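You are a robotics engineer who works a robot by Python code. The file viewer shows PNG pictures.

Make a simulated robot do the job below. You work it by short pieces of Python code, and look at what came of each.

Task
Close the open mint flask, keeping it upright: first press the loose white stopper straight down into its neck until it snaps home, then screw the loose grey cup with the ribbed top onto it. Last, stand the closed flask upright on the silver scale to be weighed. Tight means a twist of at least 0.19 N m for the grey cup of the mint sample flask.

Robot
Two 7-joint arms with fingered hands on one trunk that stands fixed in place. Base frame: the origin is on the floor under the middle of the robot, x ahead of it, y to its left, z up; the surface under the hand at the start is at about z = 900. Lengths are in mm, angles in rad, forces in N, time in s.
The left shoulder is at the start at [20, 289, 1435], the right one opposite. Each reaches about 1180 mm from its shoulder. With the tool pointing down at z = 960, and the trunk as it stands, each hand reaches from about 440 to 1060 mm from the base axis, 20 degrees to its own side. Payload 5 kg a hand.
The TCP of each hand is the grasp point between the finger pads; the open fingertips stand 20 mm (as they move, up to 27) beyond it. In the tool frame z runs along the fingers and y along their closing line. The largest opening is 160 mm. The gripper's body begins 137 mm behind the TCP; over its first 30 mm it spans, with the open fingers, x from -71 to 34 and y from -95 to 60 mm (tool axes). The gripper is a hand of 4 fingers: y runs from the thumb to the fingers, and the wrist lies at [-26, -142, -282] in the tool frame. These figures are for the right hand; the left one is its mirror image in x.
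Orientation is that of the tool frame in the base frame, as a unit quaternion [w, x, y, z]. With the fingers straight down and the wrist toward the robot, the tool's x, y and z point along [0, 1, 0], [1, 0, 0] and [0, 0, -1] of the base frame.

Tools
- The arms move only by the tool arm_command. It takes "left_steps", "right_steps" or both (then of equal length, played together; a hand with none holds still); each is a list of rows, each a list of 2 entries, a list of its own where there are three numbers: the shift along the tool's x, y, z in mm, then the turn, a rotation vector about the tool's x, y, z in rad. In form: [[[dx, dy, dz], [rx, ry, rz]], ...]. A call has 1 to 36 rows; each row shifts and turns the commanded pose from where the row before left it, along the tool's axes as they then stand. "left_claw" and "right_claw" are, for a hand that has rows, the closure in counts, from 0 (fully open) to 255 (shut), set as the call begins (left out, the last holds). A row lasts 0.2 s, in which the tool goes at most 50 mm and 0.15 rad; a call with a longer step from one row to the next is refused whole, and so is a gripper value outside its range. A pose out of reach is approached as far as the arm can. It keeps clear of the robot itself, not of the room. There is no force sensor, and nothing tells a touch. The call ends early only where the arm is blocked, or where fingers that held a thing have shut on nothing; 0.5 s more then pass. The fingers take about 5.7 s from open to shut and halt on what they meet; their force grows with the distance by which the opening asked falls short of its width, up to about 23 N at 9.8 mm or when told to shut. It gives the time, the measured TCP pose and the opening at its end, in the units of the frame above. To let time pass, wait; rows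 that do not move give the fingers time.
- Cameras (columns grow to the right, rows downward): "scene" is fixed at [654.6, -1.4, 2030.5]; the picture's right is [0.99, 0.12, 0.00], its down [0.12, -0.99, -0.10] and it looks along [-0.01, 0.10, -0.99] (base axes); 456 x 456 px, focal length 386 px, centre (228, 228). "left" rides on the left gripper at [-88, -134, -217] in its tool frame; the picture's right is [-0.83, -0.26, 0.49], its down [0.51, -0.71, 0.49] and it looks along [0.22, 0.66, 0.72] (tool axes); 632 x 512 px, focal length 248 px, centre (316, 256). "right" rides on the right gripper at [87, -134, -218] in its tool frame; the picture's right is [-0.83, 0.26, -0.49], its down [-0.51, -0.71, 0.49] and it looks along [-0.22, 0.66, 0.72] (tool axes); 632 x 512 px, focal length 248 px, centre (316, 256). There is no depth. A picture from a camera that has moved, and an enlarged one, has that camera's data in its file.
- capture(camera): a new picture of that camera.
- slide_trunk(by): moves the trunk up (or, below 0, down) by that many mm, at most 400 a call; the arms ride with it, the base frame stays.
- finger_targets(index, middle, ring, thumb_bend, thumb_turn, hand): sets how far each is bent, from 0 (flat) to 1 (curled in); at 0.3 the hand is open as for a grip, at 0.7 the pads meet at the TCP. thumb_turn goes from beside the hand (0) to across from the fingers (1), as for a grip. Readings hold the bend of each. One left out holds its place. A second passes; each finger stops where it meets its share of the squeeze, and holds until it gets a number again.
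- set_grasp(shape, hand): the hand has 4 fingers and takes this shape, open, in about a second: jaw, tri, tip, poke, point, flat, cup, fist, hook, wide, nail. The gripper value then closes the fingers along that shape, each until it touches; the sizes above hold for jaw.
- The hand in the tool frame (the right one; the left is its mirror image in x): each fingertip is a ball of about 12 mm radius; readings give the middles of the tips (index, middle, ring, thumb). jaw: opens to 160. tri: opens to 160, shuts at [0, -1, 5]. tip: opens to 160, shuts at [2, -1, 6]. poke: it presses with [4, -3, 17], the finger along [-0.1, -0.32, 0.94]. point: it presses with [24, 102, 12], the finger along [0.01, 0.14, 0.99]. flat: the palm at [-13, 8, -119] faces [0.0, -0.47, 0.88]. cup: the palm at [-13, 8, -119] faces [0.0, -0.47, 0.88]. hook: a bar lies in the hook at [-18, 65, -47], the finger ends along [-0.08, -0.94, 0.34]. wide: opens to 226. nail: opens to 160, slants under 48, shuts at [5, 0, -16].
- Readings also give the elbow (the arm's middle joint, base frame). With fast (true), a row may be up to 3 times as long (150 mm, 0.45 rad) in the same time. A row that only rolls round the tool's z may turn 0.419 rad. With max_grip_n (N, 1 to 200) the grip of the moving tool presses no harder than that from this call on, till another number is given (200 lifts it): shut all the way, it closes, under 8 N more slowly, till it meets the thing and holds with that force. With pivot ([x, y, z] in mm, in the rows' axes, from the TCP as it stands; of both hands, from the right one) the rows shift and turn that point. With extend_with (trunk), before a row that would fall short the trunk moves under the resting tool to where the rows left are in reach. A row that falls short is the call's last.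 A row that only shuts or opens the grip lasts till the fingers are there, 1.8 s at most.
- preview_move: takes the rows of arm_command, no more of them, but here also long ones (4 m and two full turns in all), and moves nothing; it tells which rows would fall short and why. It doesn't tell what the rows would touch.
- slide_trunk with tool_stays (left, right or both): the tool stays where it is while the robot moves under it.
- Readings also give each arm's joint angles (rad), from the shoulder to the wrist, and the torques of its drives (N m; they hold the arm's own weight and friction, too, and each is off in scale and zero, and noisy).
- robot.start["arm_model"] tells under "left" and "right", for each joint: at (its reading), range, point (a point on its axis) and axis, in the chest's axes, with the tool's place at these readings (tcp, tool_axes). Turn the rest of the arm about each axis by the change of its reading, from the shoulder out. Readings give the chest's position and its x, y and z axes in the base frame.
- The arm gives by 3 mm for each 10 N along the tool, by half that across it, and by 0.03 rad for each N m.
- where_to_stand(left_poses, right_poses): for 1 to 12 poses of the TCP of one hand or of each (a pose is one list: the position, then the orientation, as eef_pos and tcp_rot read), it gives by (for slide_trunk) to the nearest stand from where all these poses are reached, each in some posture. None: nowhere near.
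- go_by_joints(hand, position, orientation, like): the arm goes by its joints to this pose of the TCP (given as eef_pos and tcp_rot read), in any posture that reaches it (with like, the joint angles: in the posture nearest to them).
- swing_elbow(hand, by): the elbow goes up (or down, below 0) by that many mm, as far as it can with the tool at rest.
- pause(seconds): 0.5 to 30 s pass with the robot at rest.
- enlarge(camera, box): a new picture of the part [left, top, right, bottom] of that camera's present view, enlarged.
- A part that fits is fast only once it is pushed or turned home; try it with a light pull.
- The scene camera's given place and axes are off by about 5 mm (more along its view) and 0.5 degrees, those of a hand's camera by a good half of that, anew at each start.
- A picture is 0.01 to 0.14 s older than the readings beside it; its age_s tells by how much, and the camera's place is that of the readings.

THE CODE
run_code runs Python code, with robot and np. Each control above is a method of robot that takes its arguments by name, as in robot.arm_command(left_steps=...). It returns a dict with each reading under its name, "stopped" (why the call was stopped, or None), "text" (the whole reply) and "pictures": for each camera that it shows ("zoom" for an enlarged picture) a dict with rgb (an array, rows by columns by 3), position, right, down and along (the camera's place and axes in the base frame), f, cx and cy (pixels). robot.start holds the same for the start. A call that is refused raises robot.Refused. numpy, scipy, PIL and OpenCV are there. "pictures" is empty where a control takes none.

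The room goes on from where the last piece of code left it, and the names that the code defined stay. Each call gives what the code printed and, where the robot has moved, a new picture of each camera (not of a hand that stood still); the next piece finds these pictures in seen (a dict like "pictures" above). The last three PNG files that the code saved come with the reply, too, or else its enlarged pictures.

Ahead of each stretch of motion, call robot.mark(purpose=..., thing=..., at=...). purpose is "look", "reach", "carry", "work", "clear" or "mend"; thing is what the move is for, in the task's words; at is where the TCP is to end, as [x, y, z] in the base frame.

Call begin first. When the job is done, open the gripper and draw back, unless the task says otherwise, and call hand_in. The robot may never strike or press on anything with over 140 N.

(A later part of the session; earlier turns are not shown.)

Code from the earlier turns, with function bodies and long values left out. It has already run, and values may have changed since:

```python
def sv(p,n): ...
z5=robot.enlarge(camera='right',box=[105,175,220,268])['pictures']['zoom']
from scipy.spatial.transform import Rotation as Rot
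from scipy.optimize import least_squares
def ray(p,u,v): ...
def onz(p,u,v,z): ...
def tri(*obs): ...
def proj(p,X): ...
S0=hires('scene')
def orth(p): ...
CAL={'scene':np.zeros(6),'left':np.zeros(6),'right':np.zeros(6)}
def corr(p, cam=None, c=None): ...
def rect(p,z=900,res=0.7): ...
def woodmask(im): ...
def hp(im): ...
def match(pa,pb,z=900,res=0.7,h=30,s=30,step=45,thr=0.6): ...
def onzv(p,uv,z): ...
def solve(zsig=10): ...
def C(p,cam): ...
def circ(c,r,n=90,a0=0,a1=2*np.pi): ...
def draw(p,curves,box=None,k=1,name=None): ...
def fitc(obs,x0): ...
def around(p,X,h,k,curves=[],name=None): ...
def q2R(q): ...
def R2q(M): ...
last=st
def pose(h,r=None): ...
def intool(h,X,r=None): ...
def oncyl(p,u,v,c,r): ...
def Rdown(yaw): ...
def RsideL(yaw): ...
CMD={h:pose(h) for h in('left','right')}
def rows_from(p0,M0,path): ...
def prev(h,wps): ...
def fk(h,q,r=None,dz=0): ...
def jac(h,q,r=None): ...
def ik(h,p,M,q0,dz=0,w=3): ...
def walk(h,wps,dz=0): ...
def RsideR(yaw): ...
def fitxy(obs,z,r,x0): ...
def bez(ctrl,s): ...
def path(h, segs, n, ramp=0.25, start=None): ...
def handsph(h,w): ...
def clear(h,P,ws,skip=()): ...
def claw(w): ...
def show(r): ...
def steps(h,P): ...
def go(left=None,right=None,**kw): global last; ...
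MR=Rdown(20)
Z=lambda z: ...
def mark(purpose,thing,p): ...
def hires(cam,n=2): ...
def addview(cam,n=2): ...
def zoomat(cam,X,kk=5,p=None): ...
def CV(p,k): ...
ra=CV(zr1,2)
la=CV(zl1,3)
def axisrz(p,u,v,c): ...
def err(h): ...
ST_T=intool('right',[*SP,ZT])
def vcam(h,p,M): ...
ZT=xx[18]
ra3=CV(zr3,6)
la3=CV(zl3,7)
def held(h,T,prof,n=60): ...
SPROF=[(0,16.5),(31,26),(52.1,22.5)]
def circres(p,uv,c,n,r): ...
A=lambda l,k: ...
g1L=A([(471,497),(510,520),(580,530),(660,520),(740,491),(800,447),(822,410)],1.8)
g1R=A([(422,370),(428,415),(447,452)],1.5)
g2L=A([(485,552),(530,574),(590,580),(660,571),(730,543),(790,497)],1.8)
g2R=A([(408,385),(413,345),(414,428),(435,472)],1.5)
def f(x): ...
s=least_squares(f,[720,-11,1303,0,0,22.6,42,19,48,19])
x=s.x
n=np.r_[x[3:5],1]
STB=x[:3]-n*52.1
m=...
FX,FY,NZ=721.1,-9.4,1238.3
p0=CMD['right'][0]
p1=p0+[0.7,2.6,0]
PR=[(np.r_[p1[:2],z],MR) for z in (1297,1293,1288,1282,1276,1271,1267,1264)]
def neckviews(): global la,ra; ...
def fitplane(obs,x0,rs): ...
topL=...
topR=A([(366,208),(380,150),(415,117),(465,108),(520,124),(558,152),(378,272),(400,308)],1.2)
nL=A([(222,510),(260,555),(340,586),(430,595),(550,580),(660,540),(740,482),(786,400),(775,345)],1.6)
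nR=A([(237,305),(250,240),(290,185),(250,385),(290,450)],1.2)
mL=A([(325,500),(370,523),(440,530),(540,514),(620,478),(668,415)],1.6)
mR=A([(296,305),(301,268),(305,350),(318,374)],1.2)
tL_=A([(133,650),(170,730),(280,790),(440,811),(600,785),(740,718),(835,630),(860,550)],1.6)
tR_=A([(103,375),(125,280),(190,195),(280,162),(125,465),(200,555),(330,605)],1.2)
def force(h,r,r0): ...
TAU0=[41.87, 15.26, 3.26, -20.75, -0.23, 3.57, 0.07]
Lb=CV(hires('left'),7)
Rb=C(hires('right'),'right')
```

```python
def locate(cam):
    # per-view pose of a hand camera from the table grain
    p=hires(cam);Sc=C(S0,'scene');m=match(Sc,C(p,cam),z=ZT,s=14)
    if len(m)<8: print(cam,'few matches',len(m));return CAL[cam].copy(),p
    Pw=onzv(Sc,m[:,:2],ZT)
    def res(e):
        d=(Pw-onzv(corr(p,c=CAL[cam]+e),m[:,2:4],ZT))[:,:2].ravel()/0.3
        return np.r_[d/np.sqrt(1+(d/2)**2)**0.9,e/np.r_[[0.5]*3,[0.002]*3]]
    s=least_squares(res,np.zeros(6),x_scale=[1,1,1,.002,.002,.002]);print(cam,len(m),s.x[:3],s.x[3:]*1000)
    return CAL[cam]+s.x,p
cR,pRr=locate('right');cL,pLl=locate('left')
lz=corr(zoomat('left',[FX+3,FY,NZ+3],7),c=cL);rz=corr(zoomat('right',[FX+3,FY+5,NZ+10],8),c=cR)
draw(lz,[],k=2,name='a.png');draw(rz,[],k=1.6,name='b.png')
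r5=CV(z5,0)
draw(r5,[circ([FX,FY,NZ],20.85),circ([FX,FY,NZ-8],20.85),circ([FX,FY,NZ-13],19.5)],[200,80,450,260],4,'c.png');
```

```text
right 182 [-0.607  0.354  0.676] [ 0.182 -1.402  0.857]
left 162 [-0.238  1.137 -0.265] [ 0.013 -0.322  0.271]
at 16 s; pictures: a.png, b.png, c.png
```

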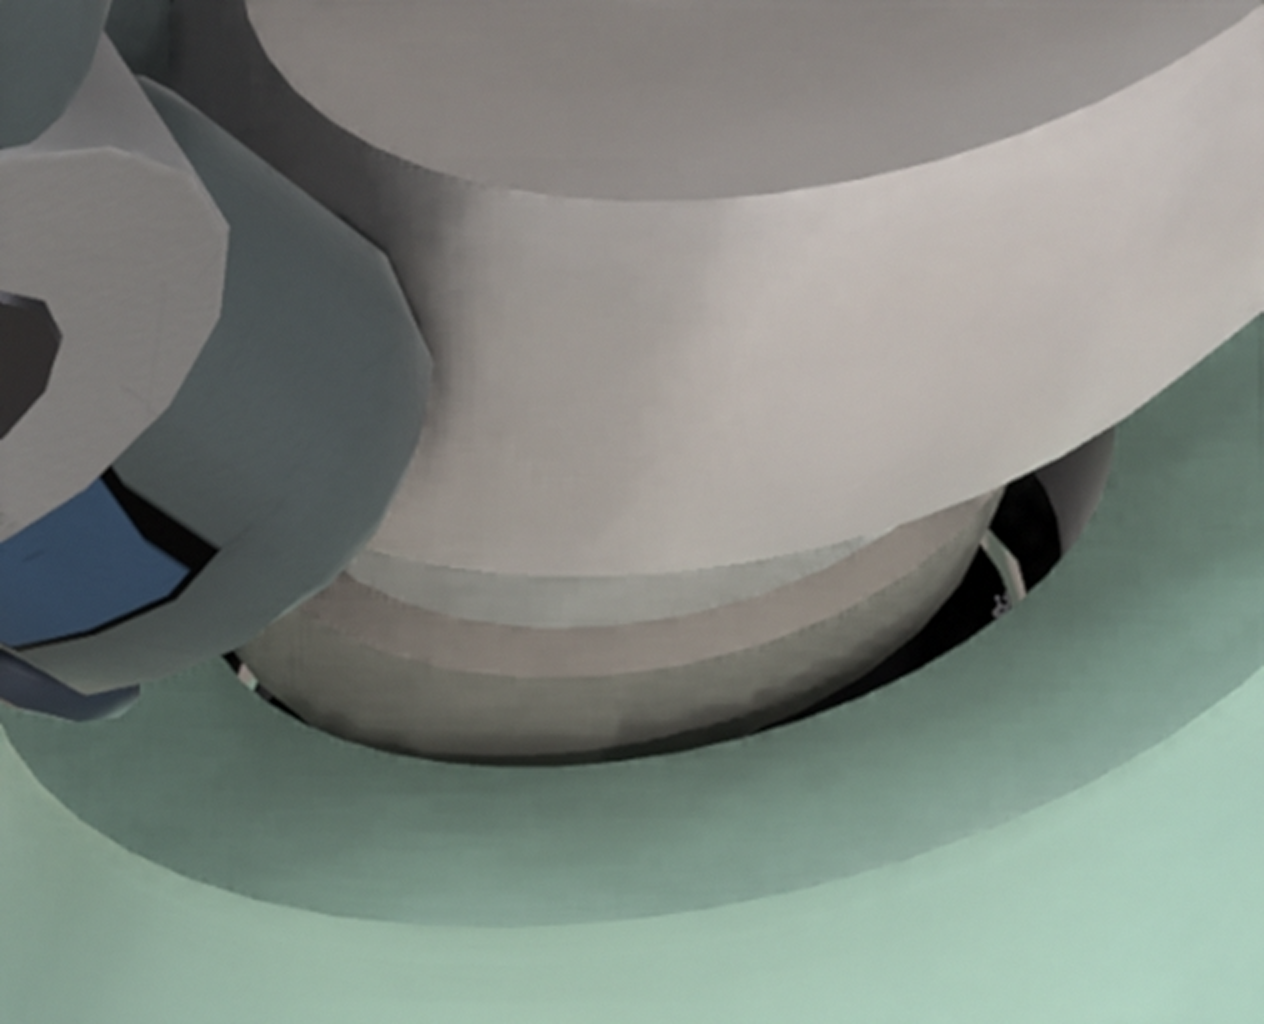

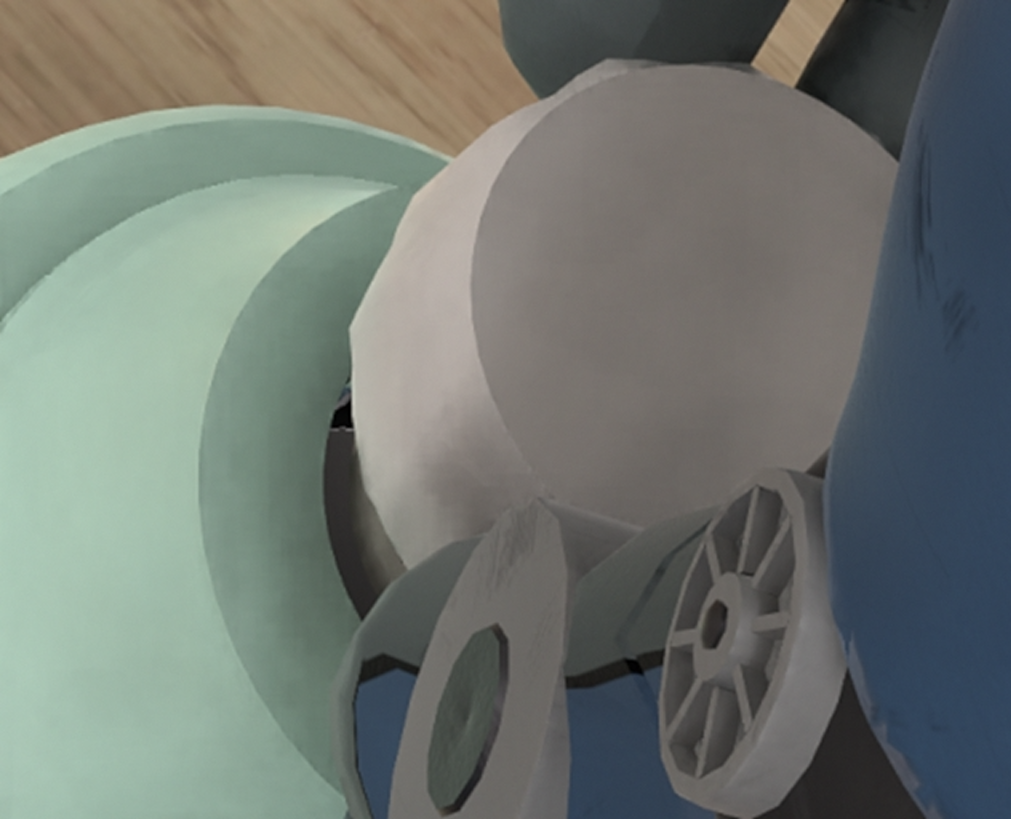

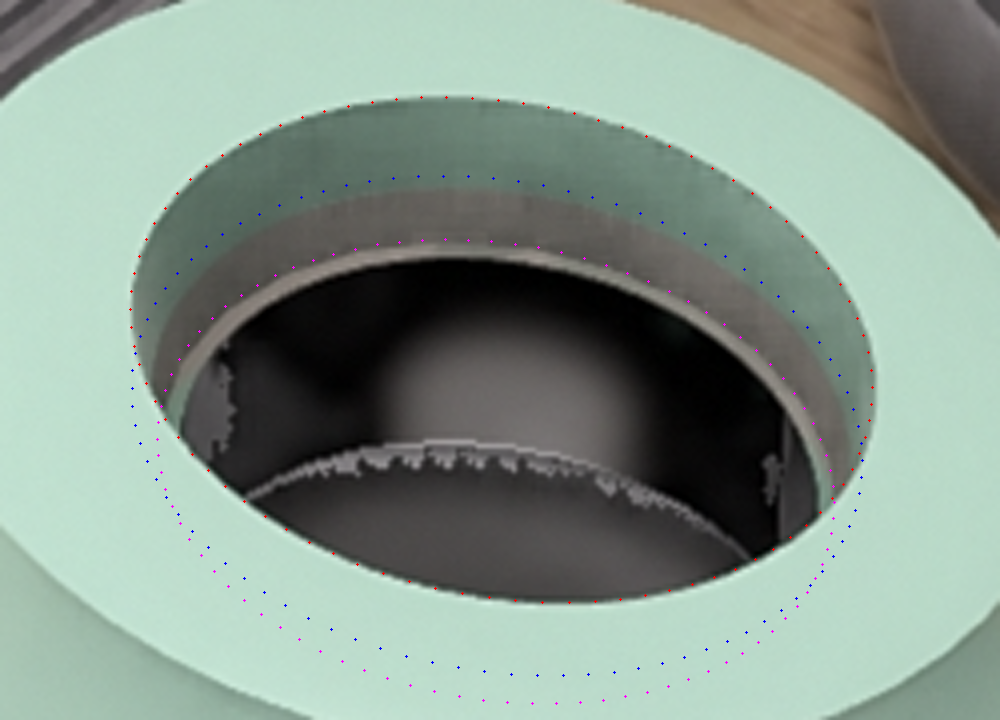

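```python
def recam(p,ref):
    q=dict(p)
    for kk in('position','right','down','along'): q[kk]=ref[kk]
    return q
la,ra=recam(la,lz),recam(ra,rz)
xs,e=fitplane([(la,topL,0),(ra,topR,0),(rz,A([(471,290),(490,185),(560,103),(690,65),(800,92),(890,155),(490,395),(530,470)],1.6),0),(lz,A([(250,20),(330,120),(480,183),(660,200),(900,170),(1100,100),(1240,20)],2),0)],[722,-8,1280,0,0],[(0,22.7)]);print('stopper',xs,e)
xn,e=fitplane([(la,nL,0),(ra,nR,0),(lz,A([(222,655),(300,719),(420,757),(540,766),(700,746),(850,700),(1000,617),(1080,535),(1115,440)],2),1),(rz,A([(323,480),(332,410),(335,560),(360,617)],1.6),1),(lz,A([(10,750),(120,848),(300,908),(500,926),(750,902),(1000,822),(1200,715)],2),0),(rz,A([(198,470),(215,360),(290,245),(380,192),(215,600),(280,730)],1.6),0)],[722,-8,1238,0,0],[(0,32.5),(0,20.85)]);print('neck',xn,e)
n=np.r_[xs[3:5],1];n/=np.linalg.norm(n)
for d in (37.5,46.4,52.1): print(d,xs[:3]-d*n-xn[:3])
def tcirc(c,n,r,N=60):
    n=np.array(n,float);n/=np.linalg.norm(n);u=np.cross([0,1,0],n);u/=np.linalg.norm(u);v=np.cross(n,u);t=np.linspace(0,2*np.pi,N)
    return c+r*(np.outer(np.cos(t),u)+np.outer(np.sin(t),v))
# gasket profile from the level hover view
def f(x):
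    c=x[:3];n=np.r_[0,0,1.]
    return np.concatenate([circres(la3,topL0,c,n,22.7),circres(ra3,topR0,c,n,22.7),circres(la3,g1L,c-n*x[3],n,x[4]),circres(ra3,g1R,c-n*x[3],n,x[4]),circres(la3,g2L,c-n*x[5],n,x[6]),circres(ra3,g2R,c-n*x[5],n,x[6])])
topL0=A([(448,215),(480,262),(560,279),(650,270),(750,245),(850,203),(930,148),(972,70),(940,27),(850,11),(750,26),(650,58),(550,108),(480,160)],1.8)
topR0=A([(519,262),(532,200),(570,157),(625,141),(690,158),(750,207),(528,335),(555,392)],1.5)
s=least_squares(f,[720,-11,1303,42,19,48,19]);g=s.x;print(g,np.abs(s.fun).max())
cur=[tcirc(xn[:3],np.r_[xn[3:5],1],20.85),tcirc(xs[:3],n,22.7),tcirc(xs[:3]-g[3]*n,n,g[4]),tcirc(xs[:3]-g[5]*n,n,g[6])]
draw(lz,cur,k=1.6,name='a.png');draw(rz,cur,k=1.3,name='b.png');
```

```text
stopper [ 722.056   -7.391 1282.987   -0.079    0.085] 0.7232003522374448
neck [ 724.356  -11.676 1238.234   -0.005   -0.004] 1.5861371148228827
37.5 [0.626 1.117 7.502]
46.4 [ 1.32   0.366 -1.339]
52.1 [ 1.765 -0.116 -7.001]
[ 720.154  -12.828 1303.884   37.479   19.189   46.378   18.391] 1.184868633803653
at 16 s; pictures: a.png, b.png
```

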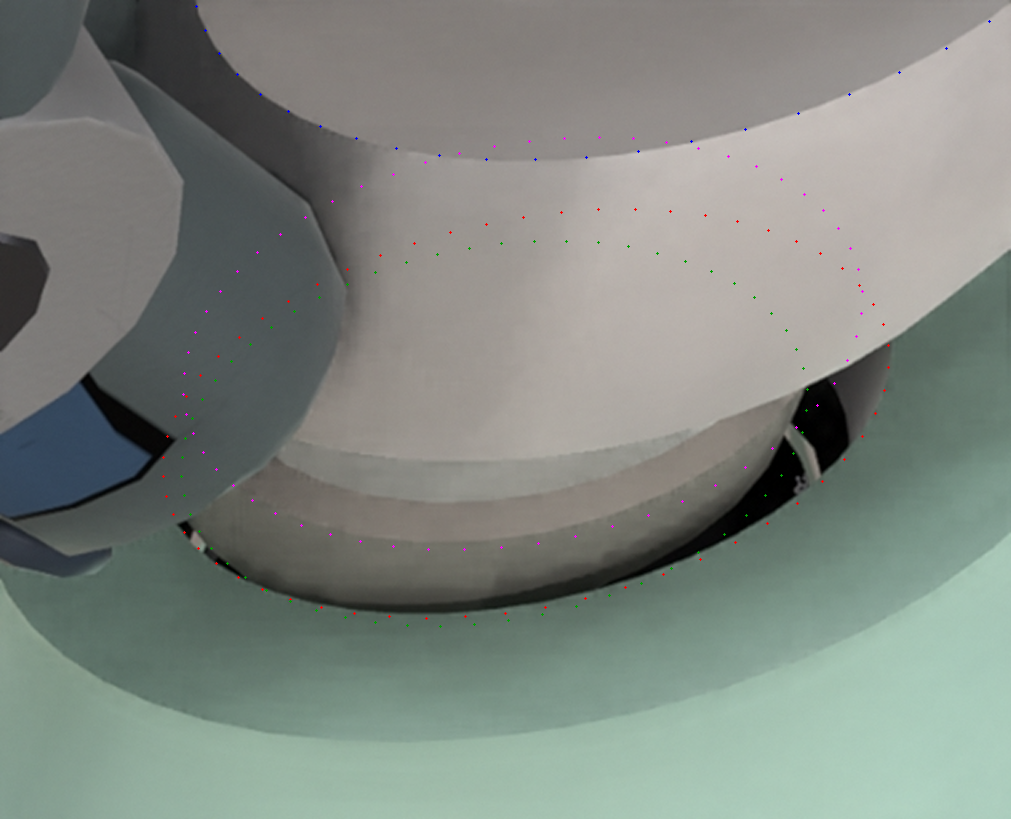

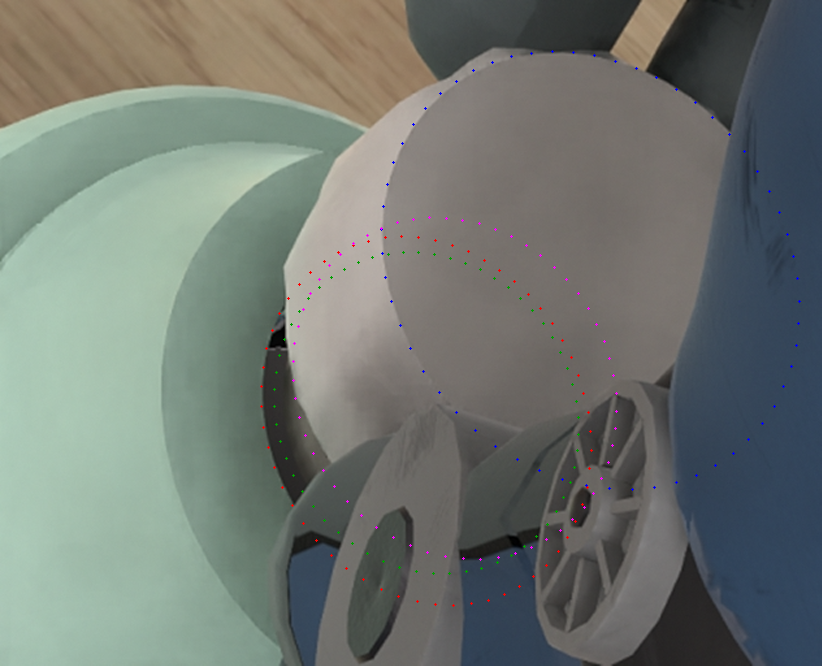

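```python
p0=CMD['right'][0]
PR=path('right',[[(p0+[0,2.2,11],MR)]],4,.4)
mark('mend','white stopper caught in the mouth: ease off and centre',PR[-1][0])
go(right=PR);print('force',force('right',last,TAU0))
def neckviews(loc=True,dz=12):
    global ra,la,cR,cL
    if loc: cR,_=locate('right');cL,_=locate('left')
    ra=corr(zoomat('right',[FX,FY,NZ+dz],6),c=cR);la=corr(zoomat('left',[FX,FY,NZ+dz],4),c=cL)
    cur=[circ([FX,FY,NZ],20.85,60),circ([FX,FY,NZ],32.5,60)]
    draw(ra,cur,k=1.2,name='a.png');draw(la,cur,k=1.6,name='b.png')
neckviews()
```

```text
t 17.3 stopped None
left [ 890.2  156.1 1215.8] err [0.2 0.1 0.8] [-2. -1.  2.] w 83.5 tips [[-10.1, 53.0, 6.1], [19.3, 55.2, 5.7], [47.9, 47.1, 0.0], [-0.7, -58.6, 4.8]] 
   q [2.04, 0.291, 0.644, 1.002, -0.278, -0.73, -0.782] tau [66.92, 2.66, 20.4, -13.51, 0.94, 2.87, -0.35]
right [ 721.4   -5.3 1280. ] err [ 1.  -3.8  5. ] [  1. -13.   1.] w 37.3 tips [[10.1, 28.3, 7.0], [-19.2, 29.2, 5.0], [-48.2, 21.6, -0.1], [-0.1, -35.9, 4.4]] 
   q [2.62, -0.131, 0.356, 1.726, -0.33, -0.227, 0.295] tau [35.71, 13.45, -0.02, -17.61, -0.23, 2.51, 0.04]
chest [12.3, 3.0, 1432.8]
force [  4.148  -2.189 -10.017]
right 181 [-0.834  0.438  1.913] [ 0.904  1.099 -1.086]
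left 161 [-0.591  0.844 -1.445] [ 0.04  -0.294  0.646]
at 17 s; pictures: scene, a.png, b.png
```

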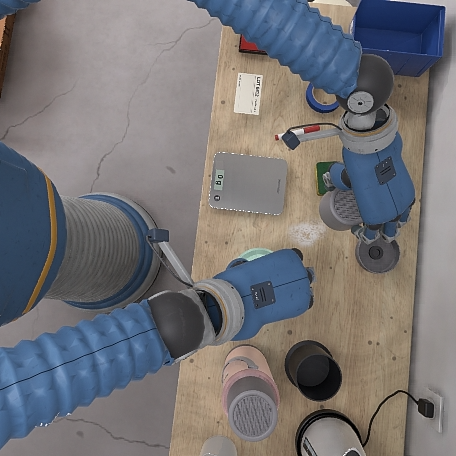

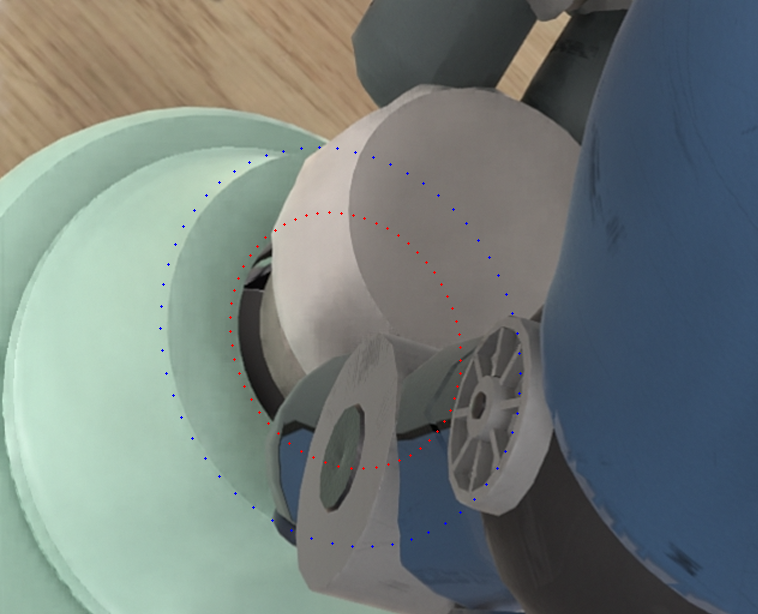

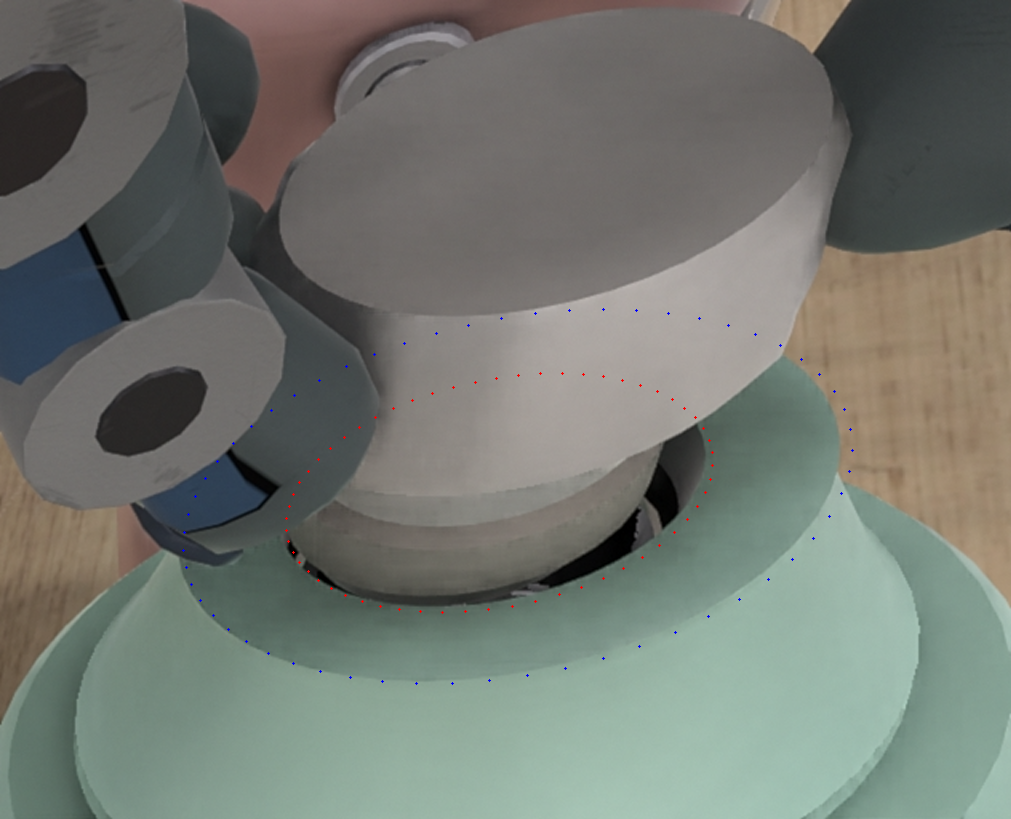

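```python
topL=A([(280,217),(303,272),(370,306),(460,316),(580,303),(700,264),(790,195),(833,110),(810,52),(740,18),(650,9),(540,23),(420,66),(330,127)],1.6)
topR=A([(348,208),(362,148),(405,102),(468,87),(530,104),(578,145),(358,275),(385,328)],1.2)
g1=A([(330,525),(380,544),(440,550),(520,541),(590,514),(640,475)],1.6);g2=A([(305,556),(350,584),(430,597),(510,587),(580,559),(625,522)],1.6)
g2r=A([(260,320),(266,365),(285,405)],1.2)
xs,e=fitplane([(la,topL,0),(ra,topR,0)],[722,-8,1280,0,0],[(0,22.7)]);print('top only',xs,e)
xs,e=fitplane([(la,topL,0),(ra,topR,0),(la,g1,1),(la,g2,2),(ra,g2r,2)],[722,-8,1280,0,0],[(0,22.7),(-g[3],g[4]),(-g[5],g[6])]);print('stopper',xs,e)
nL=A([(187,575),(230,632),(320,668),(430,680),(580,662),(700,617),(800,540),(839,440),(820,385)],1.6);mL=A([(288,548),(335,589),(430,606),(530,595),(620,561),(685,508),(706,455)],1.6)
nR=A([(167,322),(182,245),(230,178),(300,149),(185,420),(240,500)],1.2);mR=A([(238,320),(247,275),(248,375),(272,418)],1.2)
xn,e=fitplane([(la,nL,0),(ra,nR,0),(la,mL,1),(ra,mR,1)],[722,-8,1238,0,0],[(0,32.5),(0,20.85)]);print('neck',xn,e)
n=np.r_[xs[3:5],1];n/=np.linalg.norm(n)
for d in (37.5,46.4,52.1): print(d,xs[:3]-d*n-xn[:3])
print(intool('right',xs[:3]),n@pose('right')[1])
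```

```text
top only [ 721.82    -8.699 1284.08    -0.06     0.051] 0.535375914017564
stopper [ 721.758   -8.759 1284.102   -0.047    0.055] 0.6367169019303596
neck [ 721.912  -10.28  1238.658   -0.029    0.02 ] 0.8653991159376488
37.5 [ 1.616 -0.535  8.042]
46.4 [ 2.036 -1.022 -0.834]
52.1 [ 2.305 -1.335 -6.52 ]
[-3.387 -0.799 -4.1  ] [ 0.064 -0.013 -0.998]
at 17 s; pictures: none, as the robot has not moved
```

```python
nt=np.array([0.055,-0.015,-1]);nt/=np.linalg.norm(nt)
TOP_T=np.array([-3.4,-0.8,-3.8]);G_T=TOP_T-46.4*np.array([0.05,-0.01,-1])
Eerr=Rot.from_rotvec([0.0015,-0.006,0]).as_matrix()
nw=Eerr@MR@nt
MR2=Rot.from_rotvec(np.cross(nw,[0,0,1])).as_matrix()@MR
e0=np.array([-0.3,-2.2,1.4])
t=np.array([FX,FY,NZ+1.5])-Eerr@MR2@G_T-e0
print(t,CMD['right'][0])
PR=path('right',[[(CMD['right'][0]+Z(5),MR),(t,MR2)]],4,.4)
mark('mend','level and centre the white stopper in the mouth',t)
go(right=PR);print('force',force('right',last,TAU0))
neckviews()
```

```text
[ 721.162   -3.696 1281.24 ] [ 720.423   -1.515 1275.   ]
t 18.5 stopped None
left [ 890.1  156.2 1215.9] err [0.1 0.2 0.9] [-2. -1.  2.] w 83.7 tips [[-10.4, 51.7, 6.3], [19.3, 55.2, 5.7], [47.9, 47.1, 0.0], [-0.7, -58.6, 4.8]] 
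   q [2.044, 0.295, 0.642, 1.011, -0.278, -0.726, -0.782] tau [66.6, 2.94, 21.23, -13.54, 1.0, 2.67, -0.48]
right [ 721.2   -7.1 1282. ] err [ 0.  -3.4  0.8] [-1. -4.  1.] w 35.5 tips [[10.4, 28.9, 7.3], [-19.8, 29.6, 5.9], [-48.2, 21.6, -0.1], [-0.1, -35.9, 4.4]] 
   q [2.59, -0.061, 0.386, 1.703, -0.326, -0.276, 0.267] tau [42.15, 12.51, 3.9, -21.66, -0.17, 3.68, 0.05]
chest [13.2, 1.2, 1434.1]
force [ 1.509  2.647 -0.975]
right 185 [-0.362 -1.352  0.074] [ 0.974  0.42  -0.042]
left 161 [-0.663  0.893 -1.465] [ 0.094 -0.306  0.619]
at 19 s; pictures: scene, right, a.png, b.png
```

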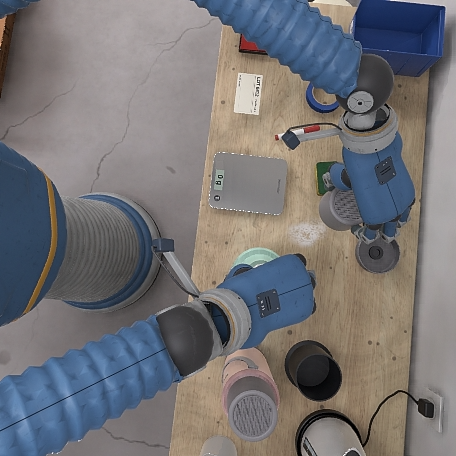

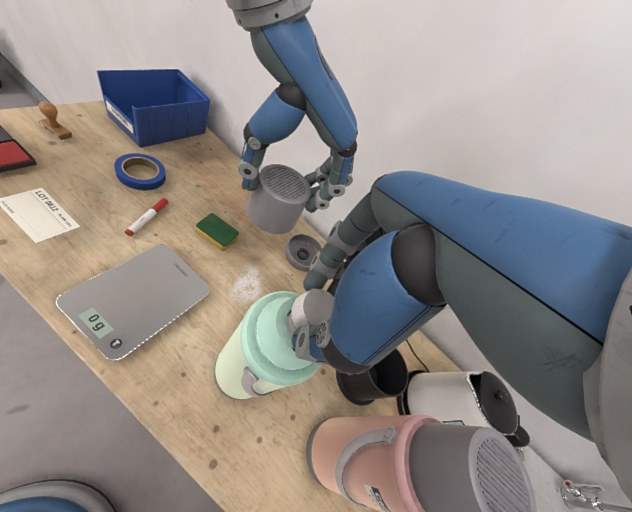

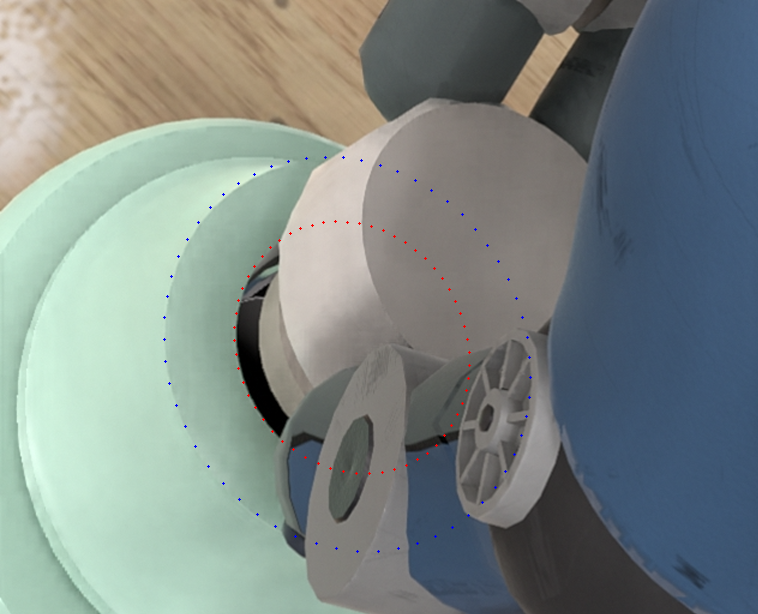

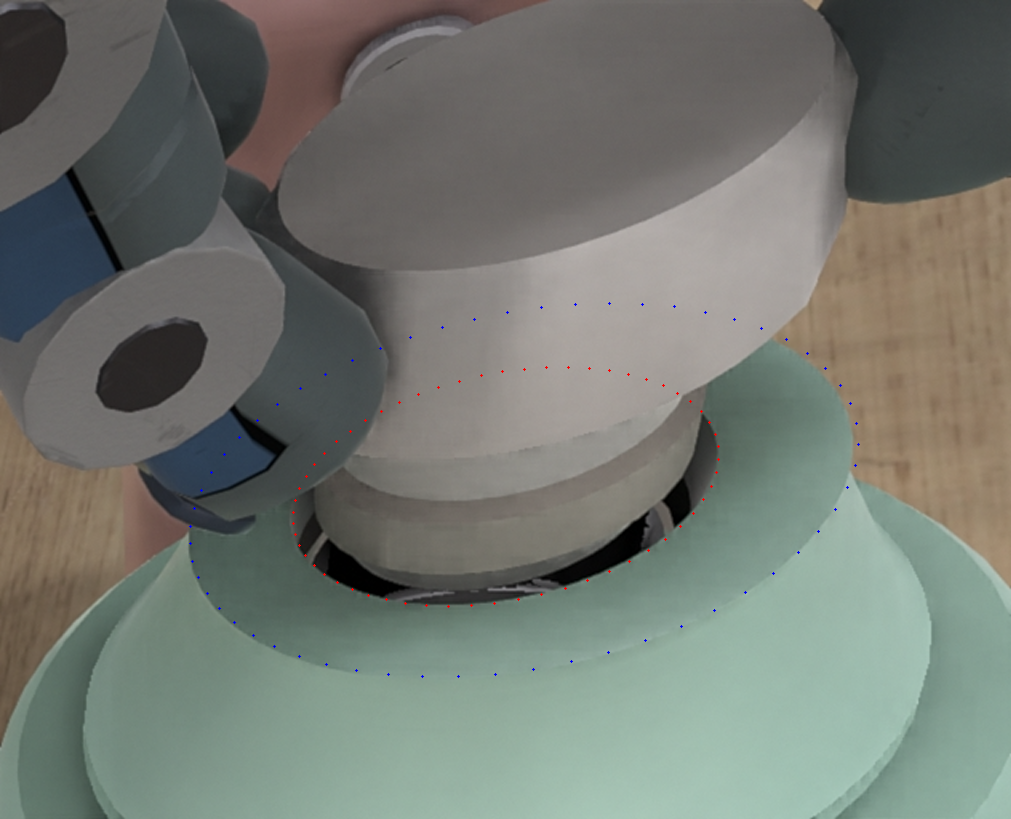

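```python
from scipy.ndimage import map_coordinates,gaussian_filter
def snap(p,pts,c,n,r,w=4):
    # move hand-picked points to the strongest edge along the normal of the projected circle
    G=gaussian_filter(p['rgb'].astype(float),(1,1,0));cv=proj(p,tcirc(c,n,r,721));out=[]
    for q in pts:
        i=np.argmin(np.linalg.norm(cv[:-1]-q,axis=1));t=cv[i+1]-cv[i];t/=np.linalg.norm(t);nn=np.array([-t[1],t[0]])
        s=np.arange(-w-1,w+1.01,.25);pr=0
        for o in(-3,-1.5,0,1.5,3):
            P=q+o*t+np.outer(s,nn)-.5;pr=pr+np.stack([map_coordinates(G[...,ch],[P[:,1],P[:,0]],order=1,mode='nearest') for ch in range(3)],1)
        d=np.linalg.norm(pr[8:]-pr[:-8],axis=1);out.append(q+s[4:-4][d.argmax()]*nn)
    return np.array(out)
def fit2(obs,x0,rs):
    x,e=fitplane(obs,x0,rs);n=np.r_[x[3:5],1];n/=np.linalg.norm(n)
    return fitplane([(p,snap(p,uv,x[:3]+n*rs[j][0],n,rs[j][1]),j) for p,uv,j in obs],x,rs)
topL=A([(278,195),(300,240),(360,265),(440,270),(560,252),(680,208),(780,140),(833,62),(815,12),(500,14),(420,52),(330,112)],1.6)
topR=A([(362,220),(378,160),(420,117),(480,103),(540,122),(582,160),(374,290),(400,335)],1.2)
g1=A([(330,485),(380,513),(460,521),(550,506),(630,470),(685,425)],1.6);g2=A([(325,530),(370,562),(450,574),(540,561),(620,526),(680,475)],1.6)
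g2r=A([(259,340),(265,300),(266,380),(285,412)],1.2)
print('top only',fit2([(la,topL,0),(ra,topR,0)],[722,-8,1280,0,0],[(0,22.7)]))
xs,e=fit2([(la,topL,0),(ra,topR,0),(la,g1,1),(la,g2,2),(ra,g2r,2)],[722,-8,1280,0,0],[(0,22.7),(-g[3],g[4]),(-g[5],g[6])]);print('stopper',xs,e)
nL=A([(192,570),(240,628),(330,664),(440,676),(590,656),(710,611),(810,535),(852,440),(830,378)],1.6);mL=A([(291,520),(335,581),(430,603),(540,592),(630,560),(695,508),(717,455)],1.6)
nR=A([(167,335),(182,258),(230,190),(300,160),(185,430),(240,506)],1.2);mR=A([(236,330),(247,280),(247,388),(275,431)],1.2)
xn,e=fit2([(la,nL,0),(ra,nR,0),(la,mL,1),(ra,mR,1)],[722,-8,1238,0,0],[(0,32.5),(0,20.85)]);print('neck',xn,e)
n=np.r_[xs[3:5],1];n/=np.linalg.norm(n)
for d in (0,37.5,46.4,52.1): print(d,xs[:3]-d*n-xn[:3])
print(intool('right',xs[:3]),n@pose('right')[1])
```

```text
top only (array([ 722.91 ,  -11.993, 1285.725,    0.039,   -0.034]), np.float64(0.20229727657652674))
stopper [ 722.88   -12.037 1285.78     0.04    -0.031] 0.9916163071192869
neck [ 721.278   -9.762 1237.939   -0.001   -0.013] 1.0524233011332527
0 [ 1.602 -2.275 47.841]
37.5 [ 0.106 -1.114 10.389]
46.4 [-0.249 -0.838  1.5  ]
52.1 [-0.476 -0.662 -4.192]
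[-5.004 -0.183 -4.051] [ 0.011  0.009 -1.   ]
at 19 s; pictures: none, as the robot has not moved
```

```python
TAU0=list(last['right_joint torques'])
pm,Mm=pose('right');Gw=xs[:3]-46.4*n
D=Rot.from_rotvec(0.8*np.cross(n,[0,0,1])).as_matrix()
t=CMD['right'][0]+(Gw-pm)-D@(Gw-pm)+[-0.2,0.6,0];MR3=D@CMD['right'][1]
PR=path('right',[[(t,MR3),(t-Z(7),MR3)]],5,.3)
mark('work','press the white stopper into the neck',PR[-1][0])
go(right=PR);print('force',force('right',last,TAU0))
neckviews(dz=16)
```

```text
t 20.0 stopped None
left [ 890.2  156.  1215.5] err [0.2 0.  0.5] [-2. -1.  2.] w 83.7 tips [[-10.4, 51.7, 6.3], [19.3, 55.2, 5.7], [47.9, 47.1, 0.0], [-0.7, -58.6, 4.8]] 
   q [2.044, 0.293, 0.642, 1.007, -0.278, -0.726, -0.78] tau [66.69, 3.68, 19.99, -12.82, 0.98, 2.74, -0.43]
right [ 718.2   -3.4 1274.9] err [-1.4 -1.4  0.8] [-1. -1. -1.] w 35.3 tips [[10.4, 28.9, 7.3], [-19.8, 29.6, 5.9], [-48.2, 21.6, -0.1], [-0.1, -35.9, 4.4]] 
   q [2.609, -0.11, 0.365, 1.731, -0.325, -0.227, 0.288] tau [41.9, 14.66, 3.25, -20.26, -0.13, 3.59, 0.07]
chest [13.2, 1.6, 1434.1]
force [-2.114 -2.518  0.869]
right 182 [-0.166 -0.896 -0.627] [ 0.021 -0.752 -0.805]
left 161 [-0.612  0.948 -1.5  ] [ 0.07  -0.259  0.525]
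at 20 s; pictures: scene, right, a.png, b.png
```

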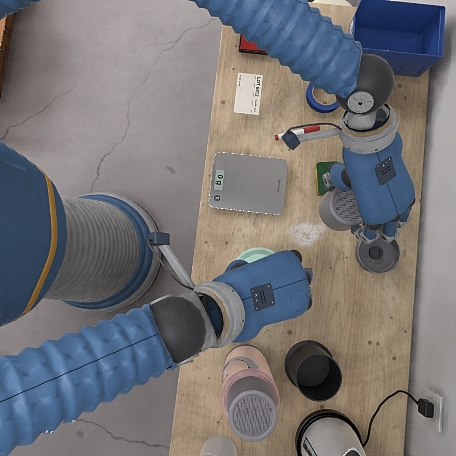

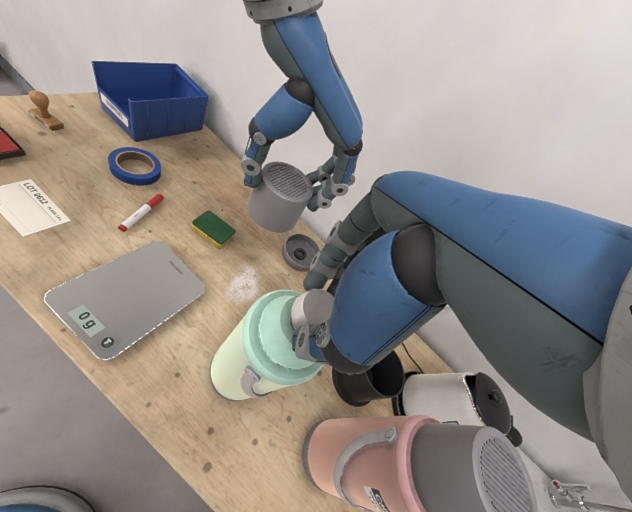

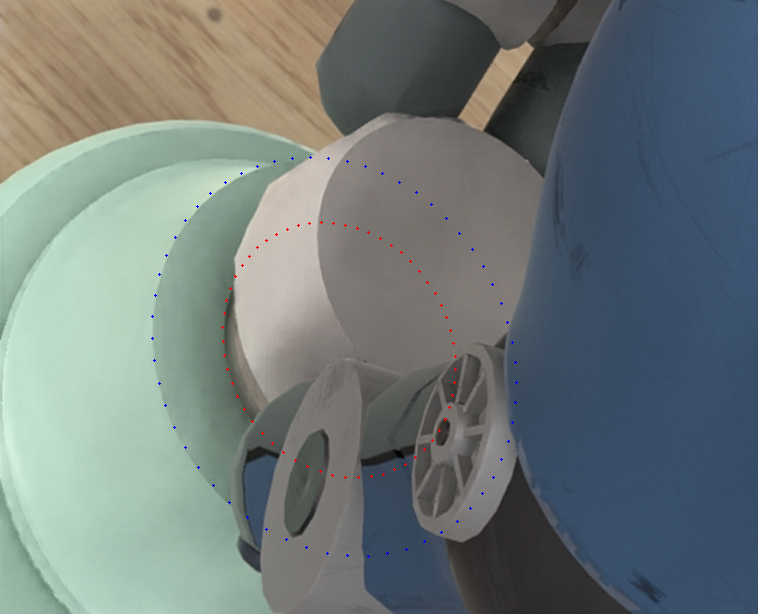

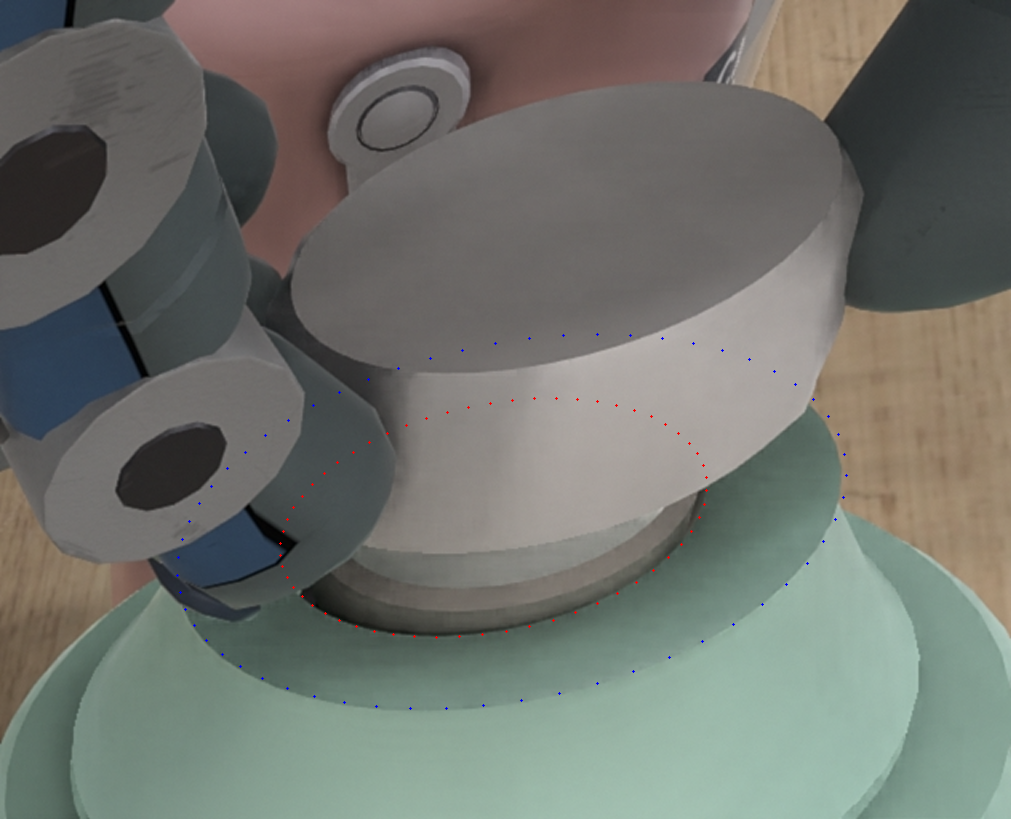

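```python
TAU0=list(last['right_joint torques'])
PR=path('right',[[(CMD['right'][0]+[0,-0.5,-13],MR3)]],5,.3)
mark('work','press the white stopper into the neck',PR[-1][0])
go(right=PR);print('force',force('right',last,TAU0))
neckviews(dz=12)
```

```text
t 21.5 stopped None
left [ 889.8  156.4 1215.6] err [-0.2  0.4  0.6] [-2. -1.  2.] w 83.7 tips [[-10.4, 51.7, 6.3], [19.3, 55.2, 5.7], [47.9, 47.1, 0.0], [-0.7, -58.6, 4.8]] 
   q [2.04, 0.293, 0.644, 1.004, -0.278, -0.73, -0.782] tau [65.87, 1.9, 20.85, -13.29, 1.01, 2.51, -0.57]
right [ 719.6   -3.8 1267.2] err [-0.  -1.3  6.1] [ 1. -5. -1.] w 35.8 tips [[10.4, 28.9, 7.3], [-19.8, 29.6, 5.9], [-48.2, 21.6, -0.1], [-0.1, -35.9, 4.4]] 
   q [2.597, -0.117, 0.358, 1.733, -0.325, -0.208, 0.29] tau [35.95, 12.19, 2.28, -16.81, -0.07, 2.45, -0.01]
chest [12.3, 1.3, 1434.1]
force [ 1.598  0.302 -9.19 ]
right 184 [-0.798  0.149  0.776] [ 1.054  1.3   -0.235]
left 161 [-0.541  0.924 -1.597] [ 0.042 -0.384  0.672]
at 21 s; pictures: scene, right, a.png, b.png
```

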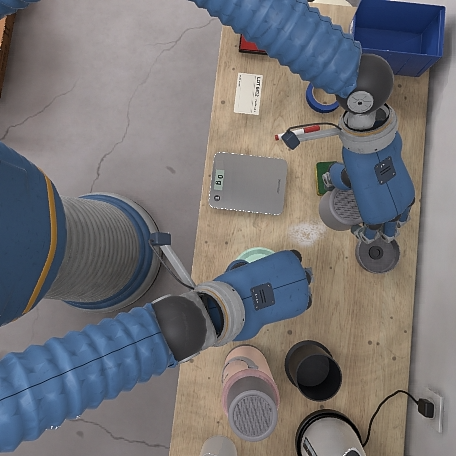

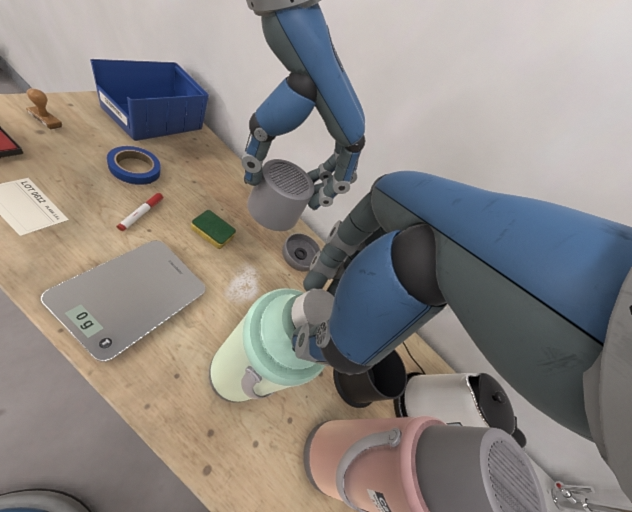

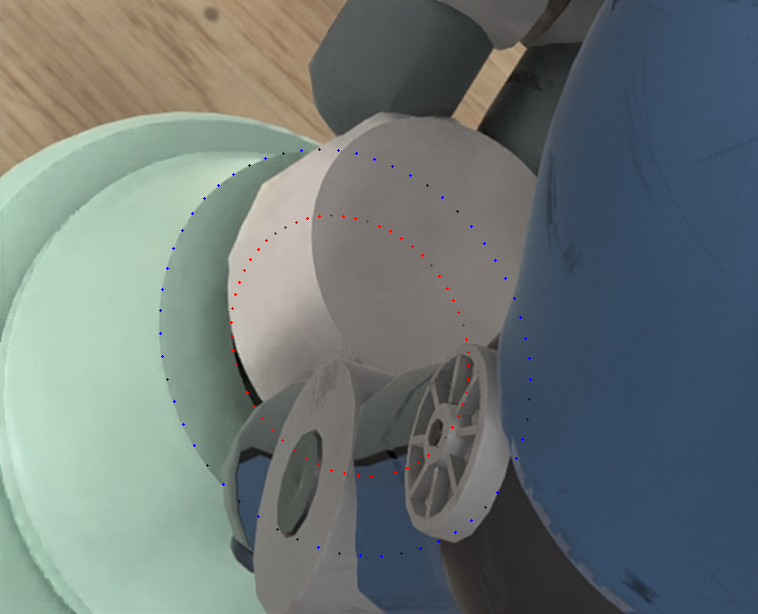

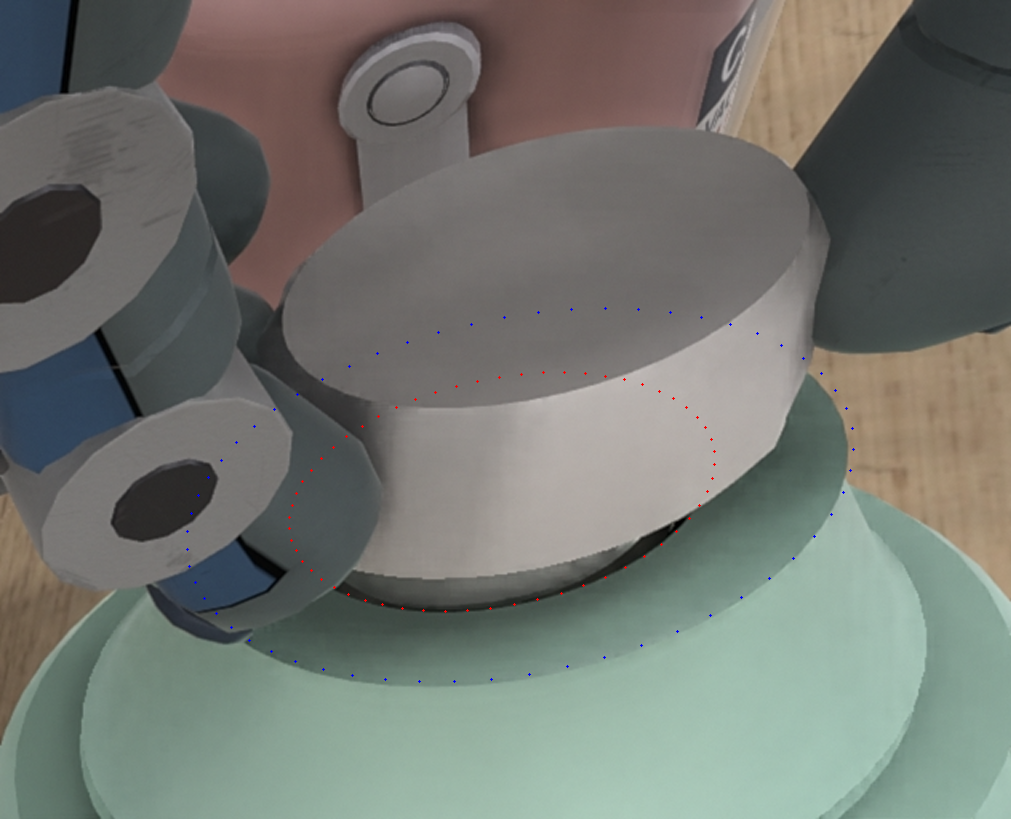

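```python
def autofit(x0,rs,arcs,ws=(14,6,3)):
    # arcs: (picture, circle index, from deg, to deg)
    x=np.array(x0,float)
    for w in ws:
        n=np.r_[x[3:5],1];n/=np.linalg.norm(n);obs=[]
        for p,j,a0,a1 in arcs:
            c=x[:3]+n*rs[j][0];cv=proj(p,tcirc(c,n,rs[j][1],361))[np.arange(a0,a1+1,8)%360]
            H,W=p['rgb'].shape[:2];cv=cv[(cv[:,0]>8)&(cv[:,0]<W-8)&(cv[:,1]>8)&(cv[:,1]<H-8)]
            if len(cv): obs.append((p,snap(p,cv,c,n,rs[j][1],w),j))
        def f(x):
            n=np.r_[x[3:5],1];n/=np.linalg.norm(n)
            return np.concatenate([circres(p,uv,x[:3]+n*rs[j][0],n,rs[j][1]) for p,uv,j in obs])
        s=least_squares(f,x,loss='cauchy',f_scale=0.3,x_scale=[1,1,1,.03,.03]);x=s.x
    return x,np.median(np.abs(s.fun))
def stopfit():
    p,M=pose('right');x,e=autofit(np.r_[p+M@[-5,-0.2,-4.2],0,0],[(0,22.7)],[(la,0,20,170),(la,0,235,305),(ra,0,50,165)])
    print('stopper top',x,e,'in tool',intool('right',x[:3]))
    cur=[circ([FX,FY,NZ],32.5,60),tcirc(x[:3],np.r_[x[3:5],1],22.7)]
    draw(ra,cur,k=1,name='a.png');draw(la,cur,k=1.3,name='b.png');return x
stopfit()
PR=path('right',[[(CMD['right'][0]+[-2.2,-0.8,-10],MR3)]],5,.3)
mark('work','press the white stopper home',PR[-1][0])
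go(right=PR);print('force',force('right',last,TAU0))
neckviews(dz=10);stopfit();
```

```text
stopper top [ 721.461   -8.517 1271.456    0.002   -0.013] 0.0424977171804386 in tool [-4.98   0.162 -4.359]
t 22.5 stopped None
left [ 888.3  158.2 1217.8] err [-1.7  2.2  2.8] [-2. -1.  2.] w 83.7 tips [[-10.4, 51.7, 6.3], [19.3, 55.2, 5.7], [47.9, 47.1, 0.0], [-0.7, -58.6, 4.8]] 
   q [2.039, 0.291, 0.644, 0.998, -0.278, -0.731, -0.784] tau [66.05, 2.27, 21.11, -13.18, 1.12, 2.56, -0.55]
right [ 720.4   -4.3 1266.3] err [ 3.  -1.  15.2] [  6. -11.  -2.] w 36.5 tips [[10.6, 29.1, 7.2], [-19.8, 29.6, 5.9], [-48.2, 21.6, -0.1], [0.6, -34.1, 4.5]] 
   q [2.595, -0.117, 0.356, 1.737, -0.325, -0.197, 0.29] tau [24.64, 7.13, 0.16, -9.91, -0.43, 0.22, -0.4]
chest [11.0, 0.7, 1434.6]
force [  4.374   0.466 -26.822]
right 183 [-0.146  0.394  1.109] [ 0.272  0.464 -1.052]
left 163 [ 0.717  0.547 -0.402] [-0.41   0.317  1.068]
stopper top [ 721.237   -8.936 1271.464    0.002   -0.016] 0.05111718067034943 in tool [-4.521 -0.723 -5.282]
at 23 s; pictures: scene, a.png, b.png
```

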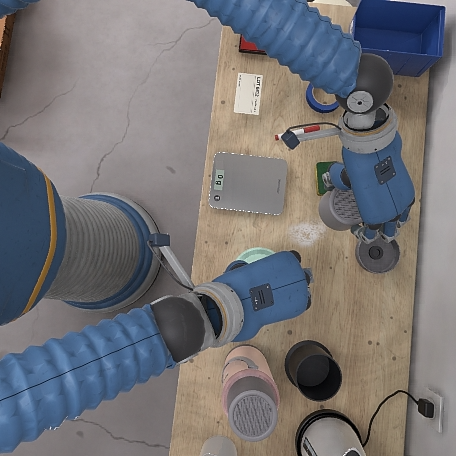

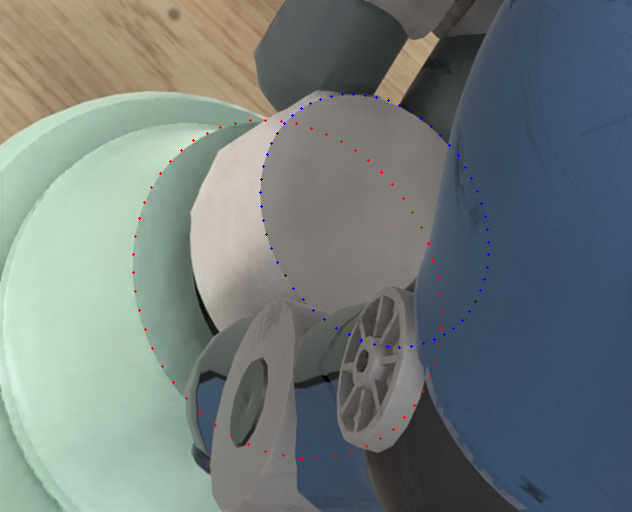

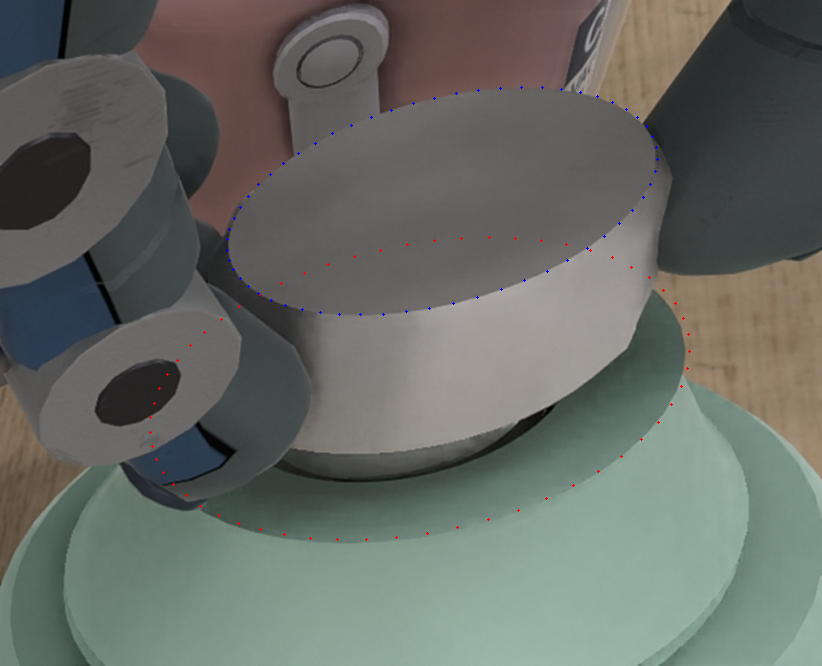

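```python
PR=path('right',[[(np.array([720.3,-2.8,1270.5]),MR3)]],5,.3)
mark('work','light pull on the white stopper',PR[-1][0])
go(right=PR);print('force',force('right',last,TAU0))
neckviews(dz=10);stopfit()
print(autofit([FX,FY,NZ,0,0],[(0,32.5)],[(la,0,70,200),(ra,0,70,160)]))
```

```text
t 24.4 stopped None
left [ 888.3  156.3 1216.2] err [-1.7  0.3  1.2] [-2. -1.  2.] w 83.7 tips [[-10.4, 51.7, 6.3], [19.3, 55.2, 5.7], [47.9, 47.1, 0.0], [-0.7, -58.6, 4.8]] 
   q [2.044, 0.293, 0.642, 1.007, -0.278, -0.728, -0.782] tau [67.34, 2.38, 20.22, -13.16, 1.02, 2.71, -0.45]
right [ 719.6   -4.4 1270.9] err [-0.7 -1.6  0.4] [ 3.  1. -2.] w 35.7 tips [[10.6, 29.1, 7.2], [-20.3, 30.2, 5.8], [-48.2, 21.6, -0.1], [0.6, -34.1, 4.5]] 
   q [2.602, -0.112, 0.361, 1.735, -0.323, -0.216, 0.286] tau [42.19, 13.81, 3.45, -20.11, -0.24, 3.48, 0.09]
chest [12.9, 1.6, 1433.5]
force [-0.626  0.341  0.175]
right 183 [0.373 0.794 0.435] [-0.086  1.221 -0.45 ]
left 161 [0.052 0.525 0.301] [-1.724  1.319  0.796]
stopper top [ 721.115   -9.226 1273.901    0.018   -0.001] 0.05379512949096821 in tool [-4.979 -0.217 -3.123]
(array([ 721.321,   -9.752, 1237.395,   -0.003,   -0.004]), np.float64(0.042273306278474365))
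at 24 s; pictures: scene, right, a.png, b.png
```

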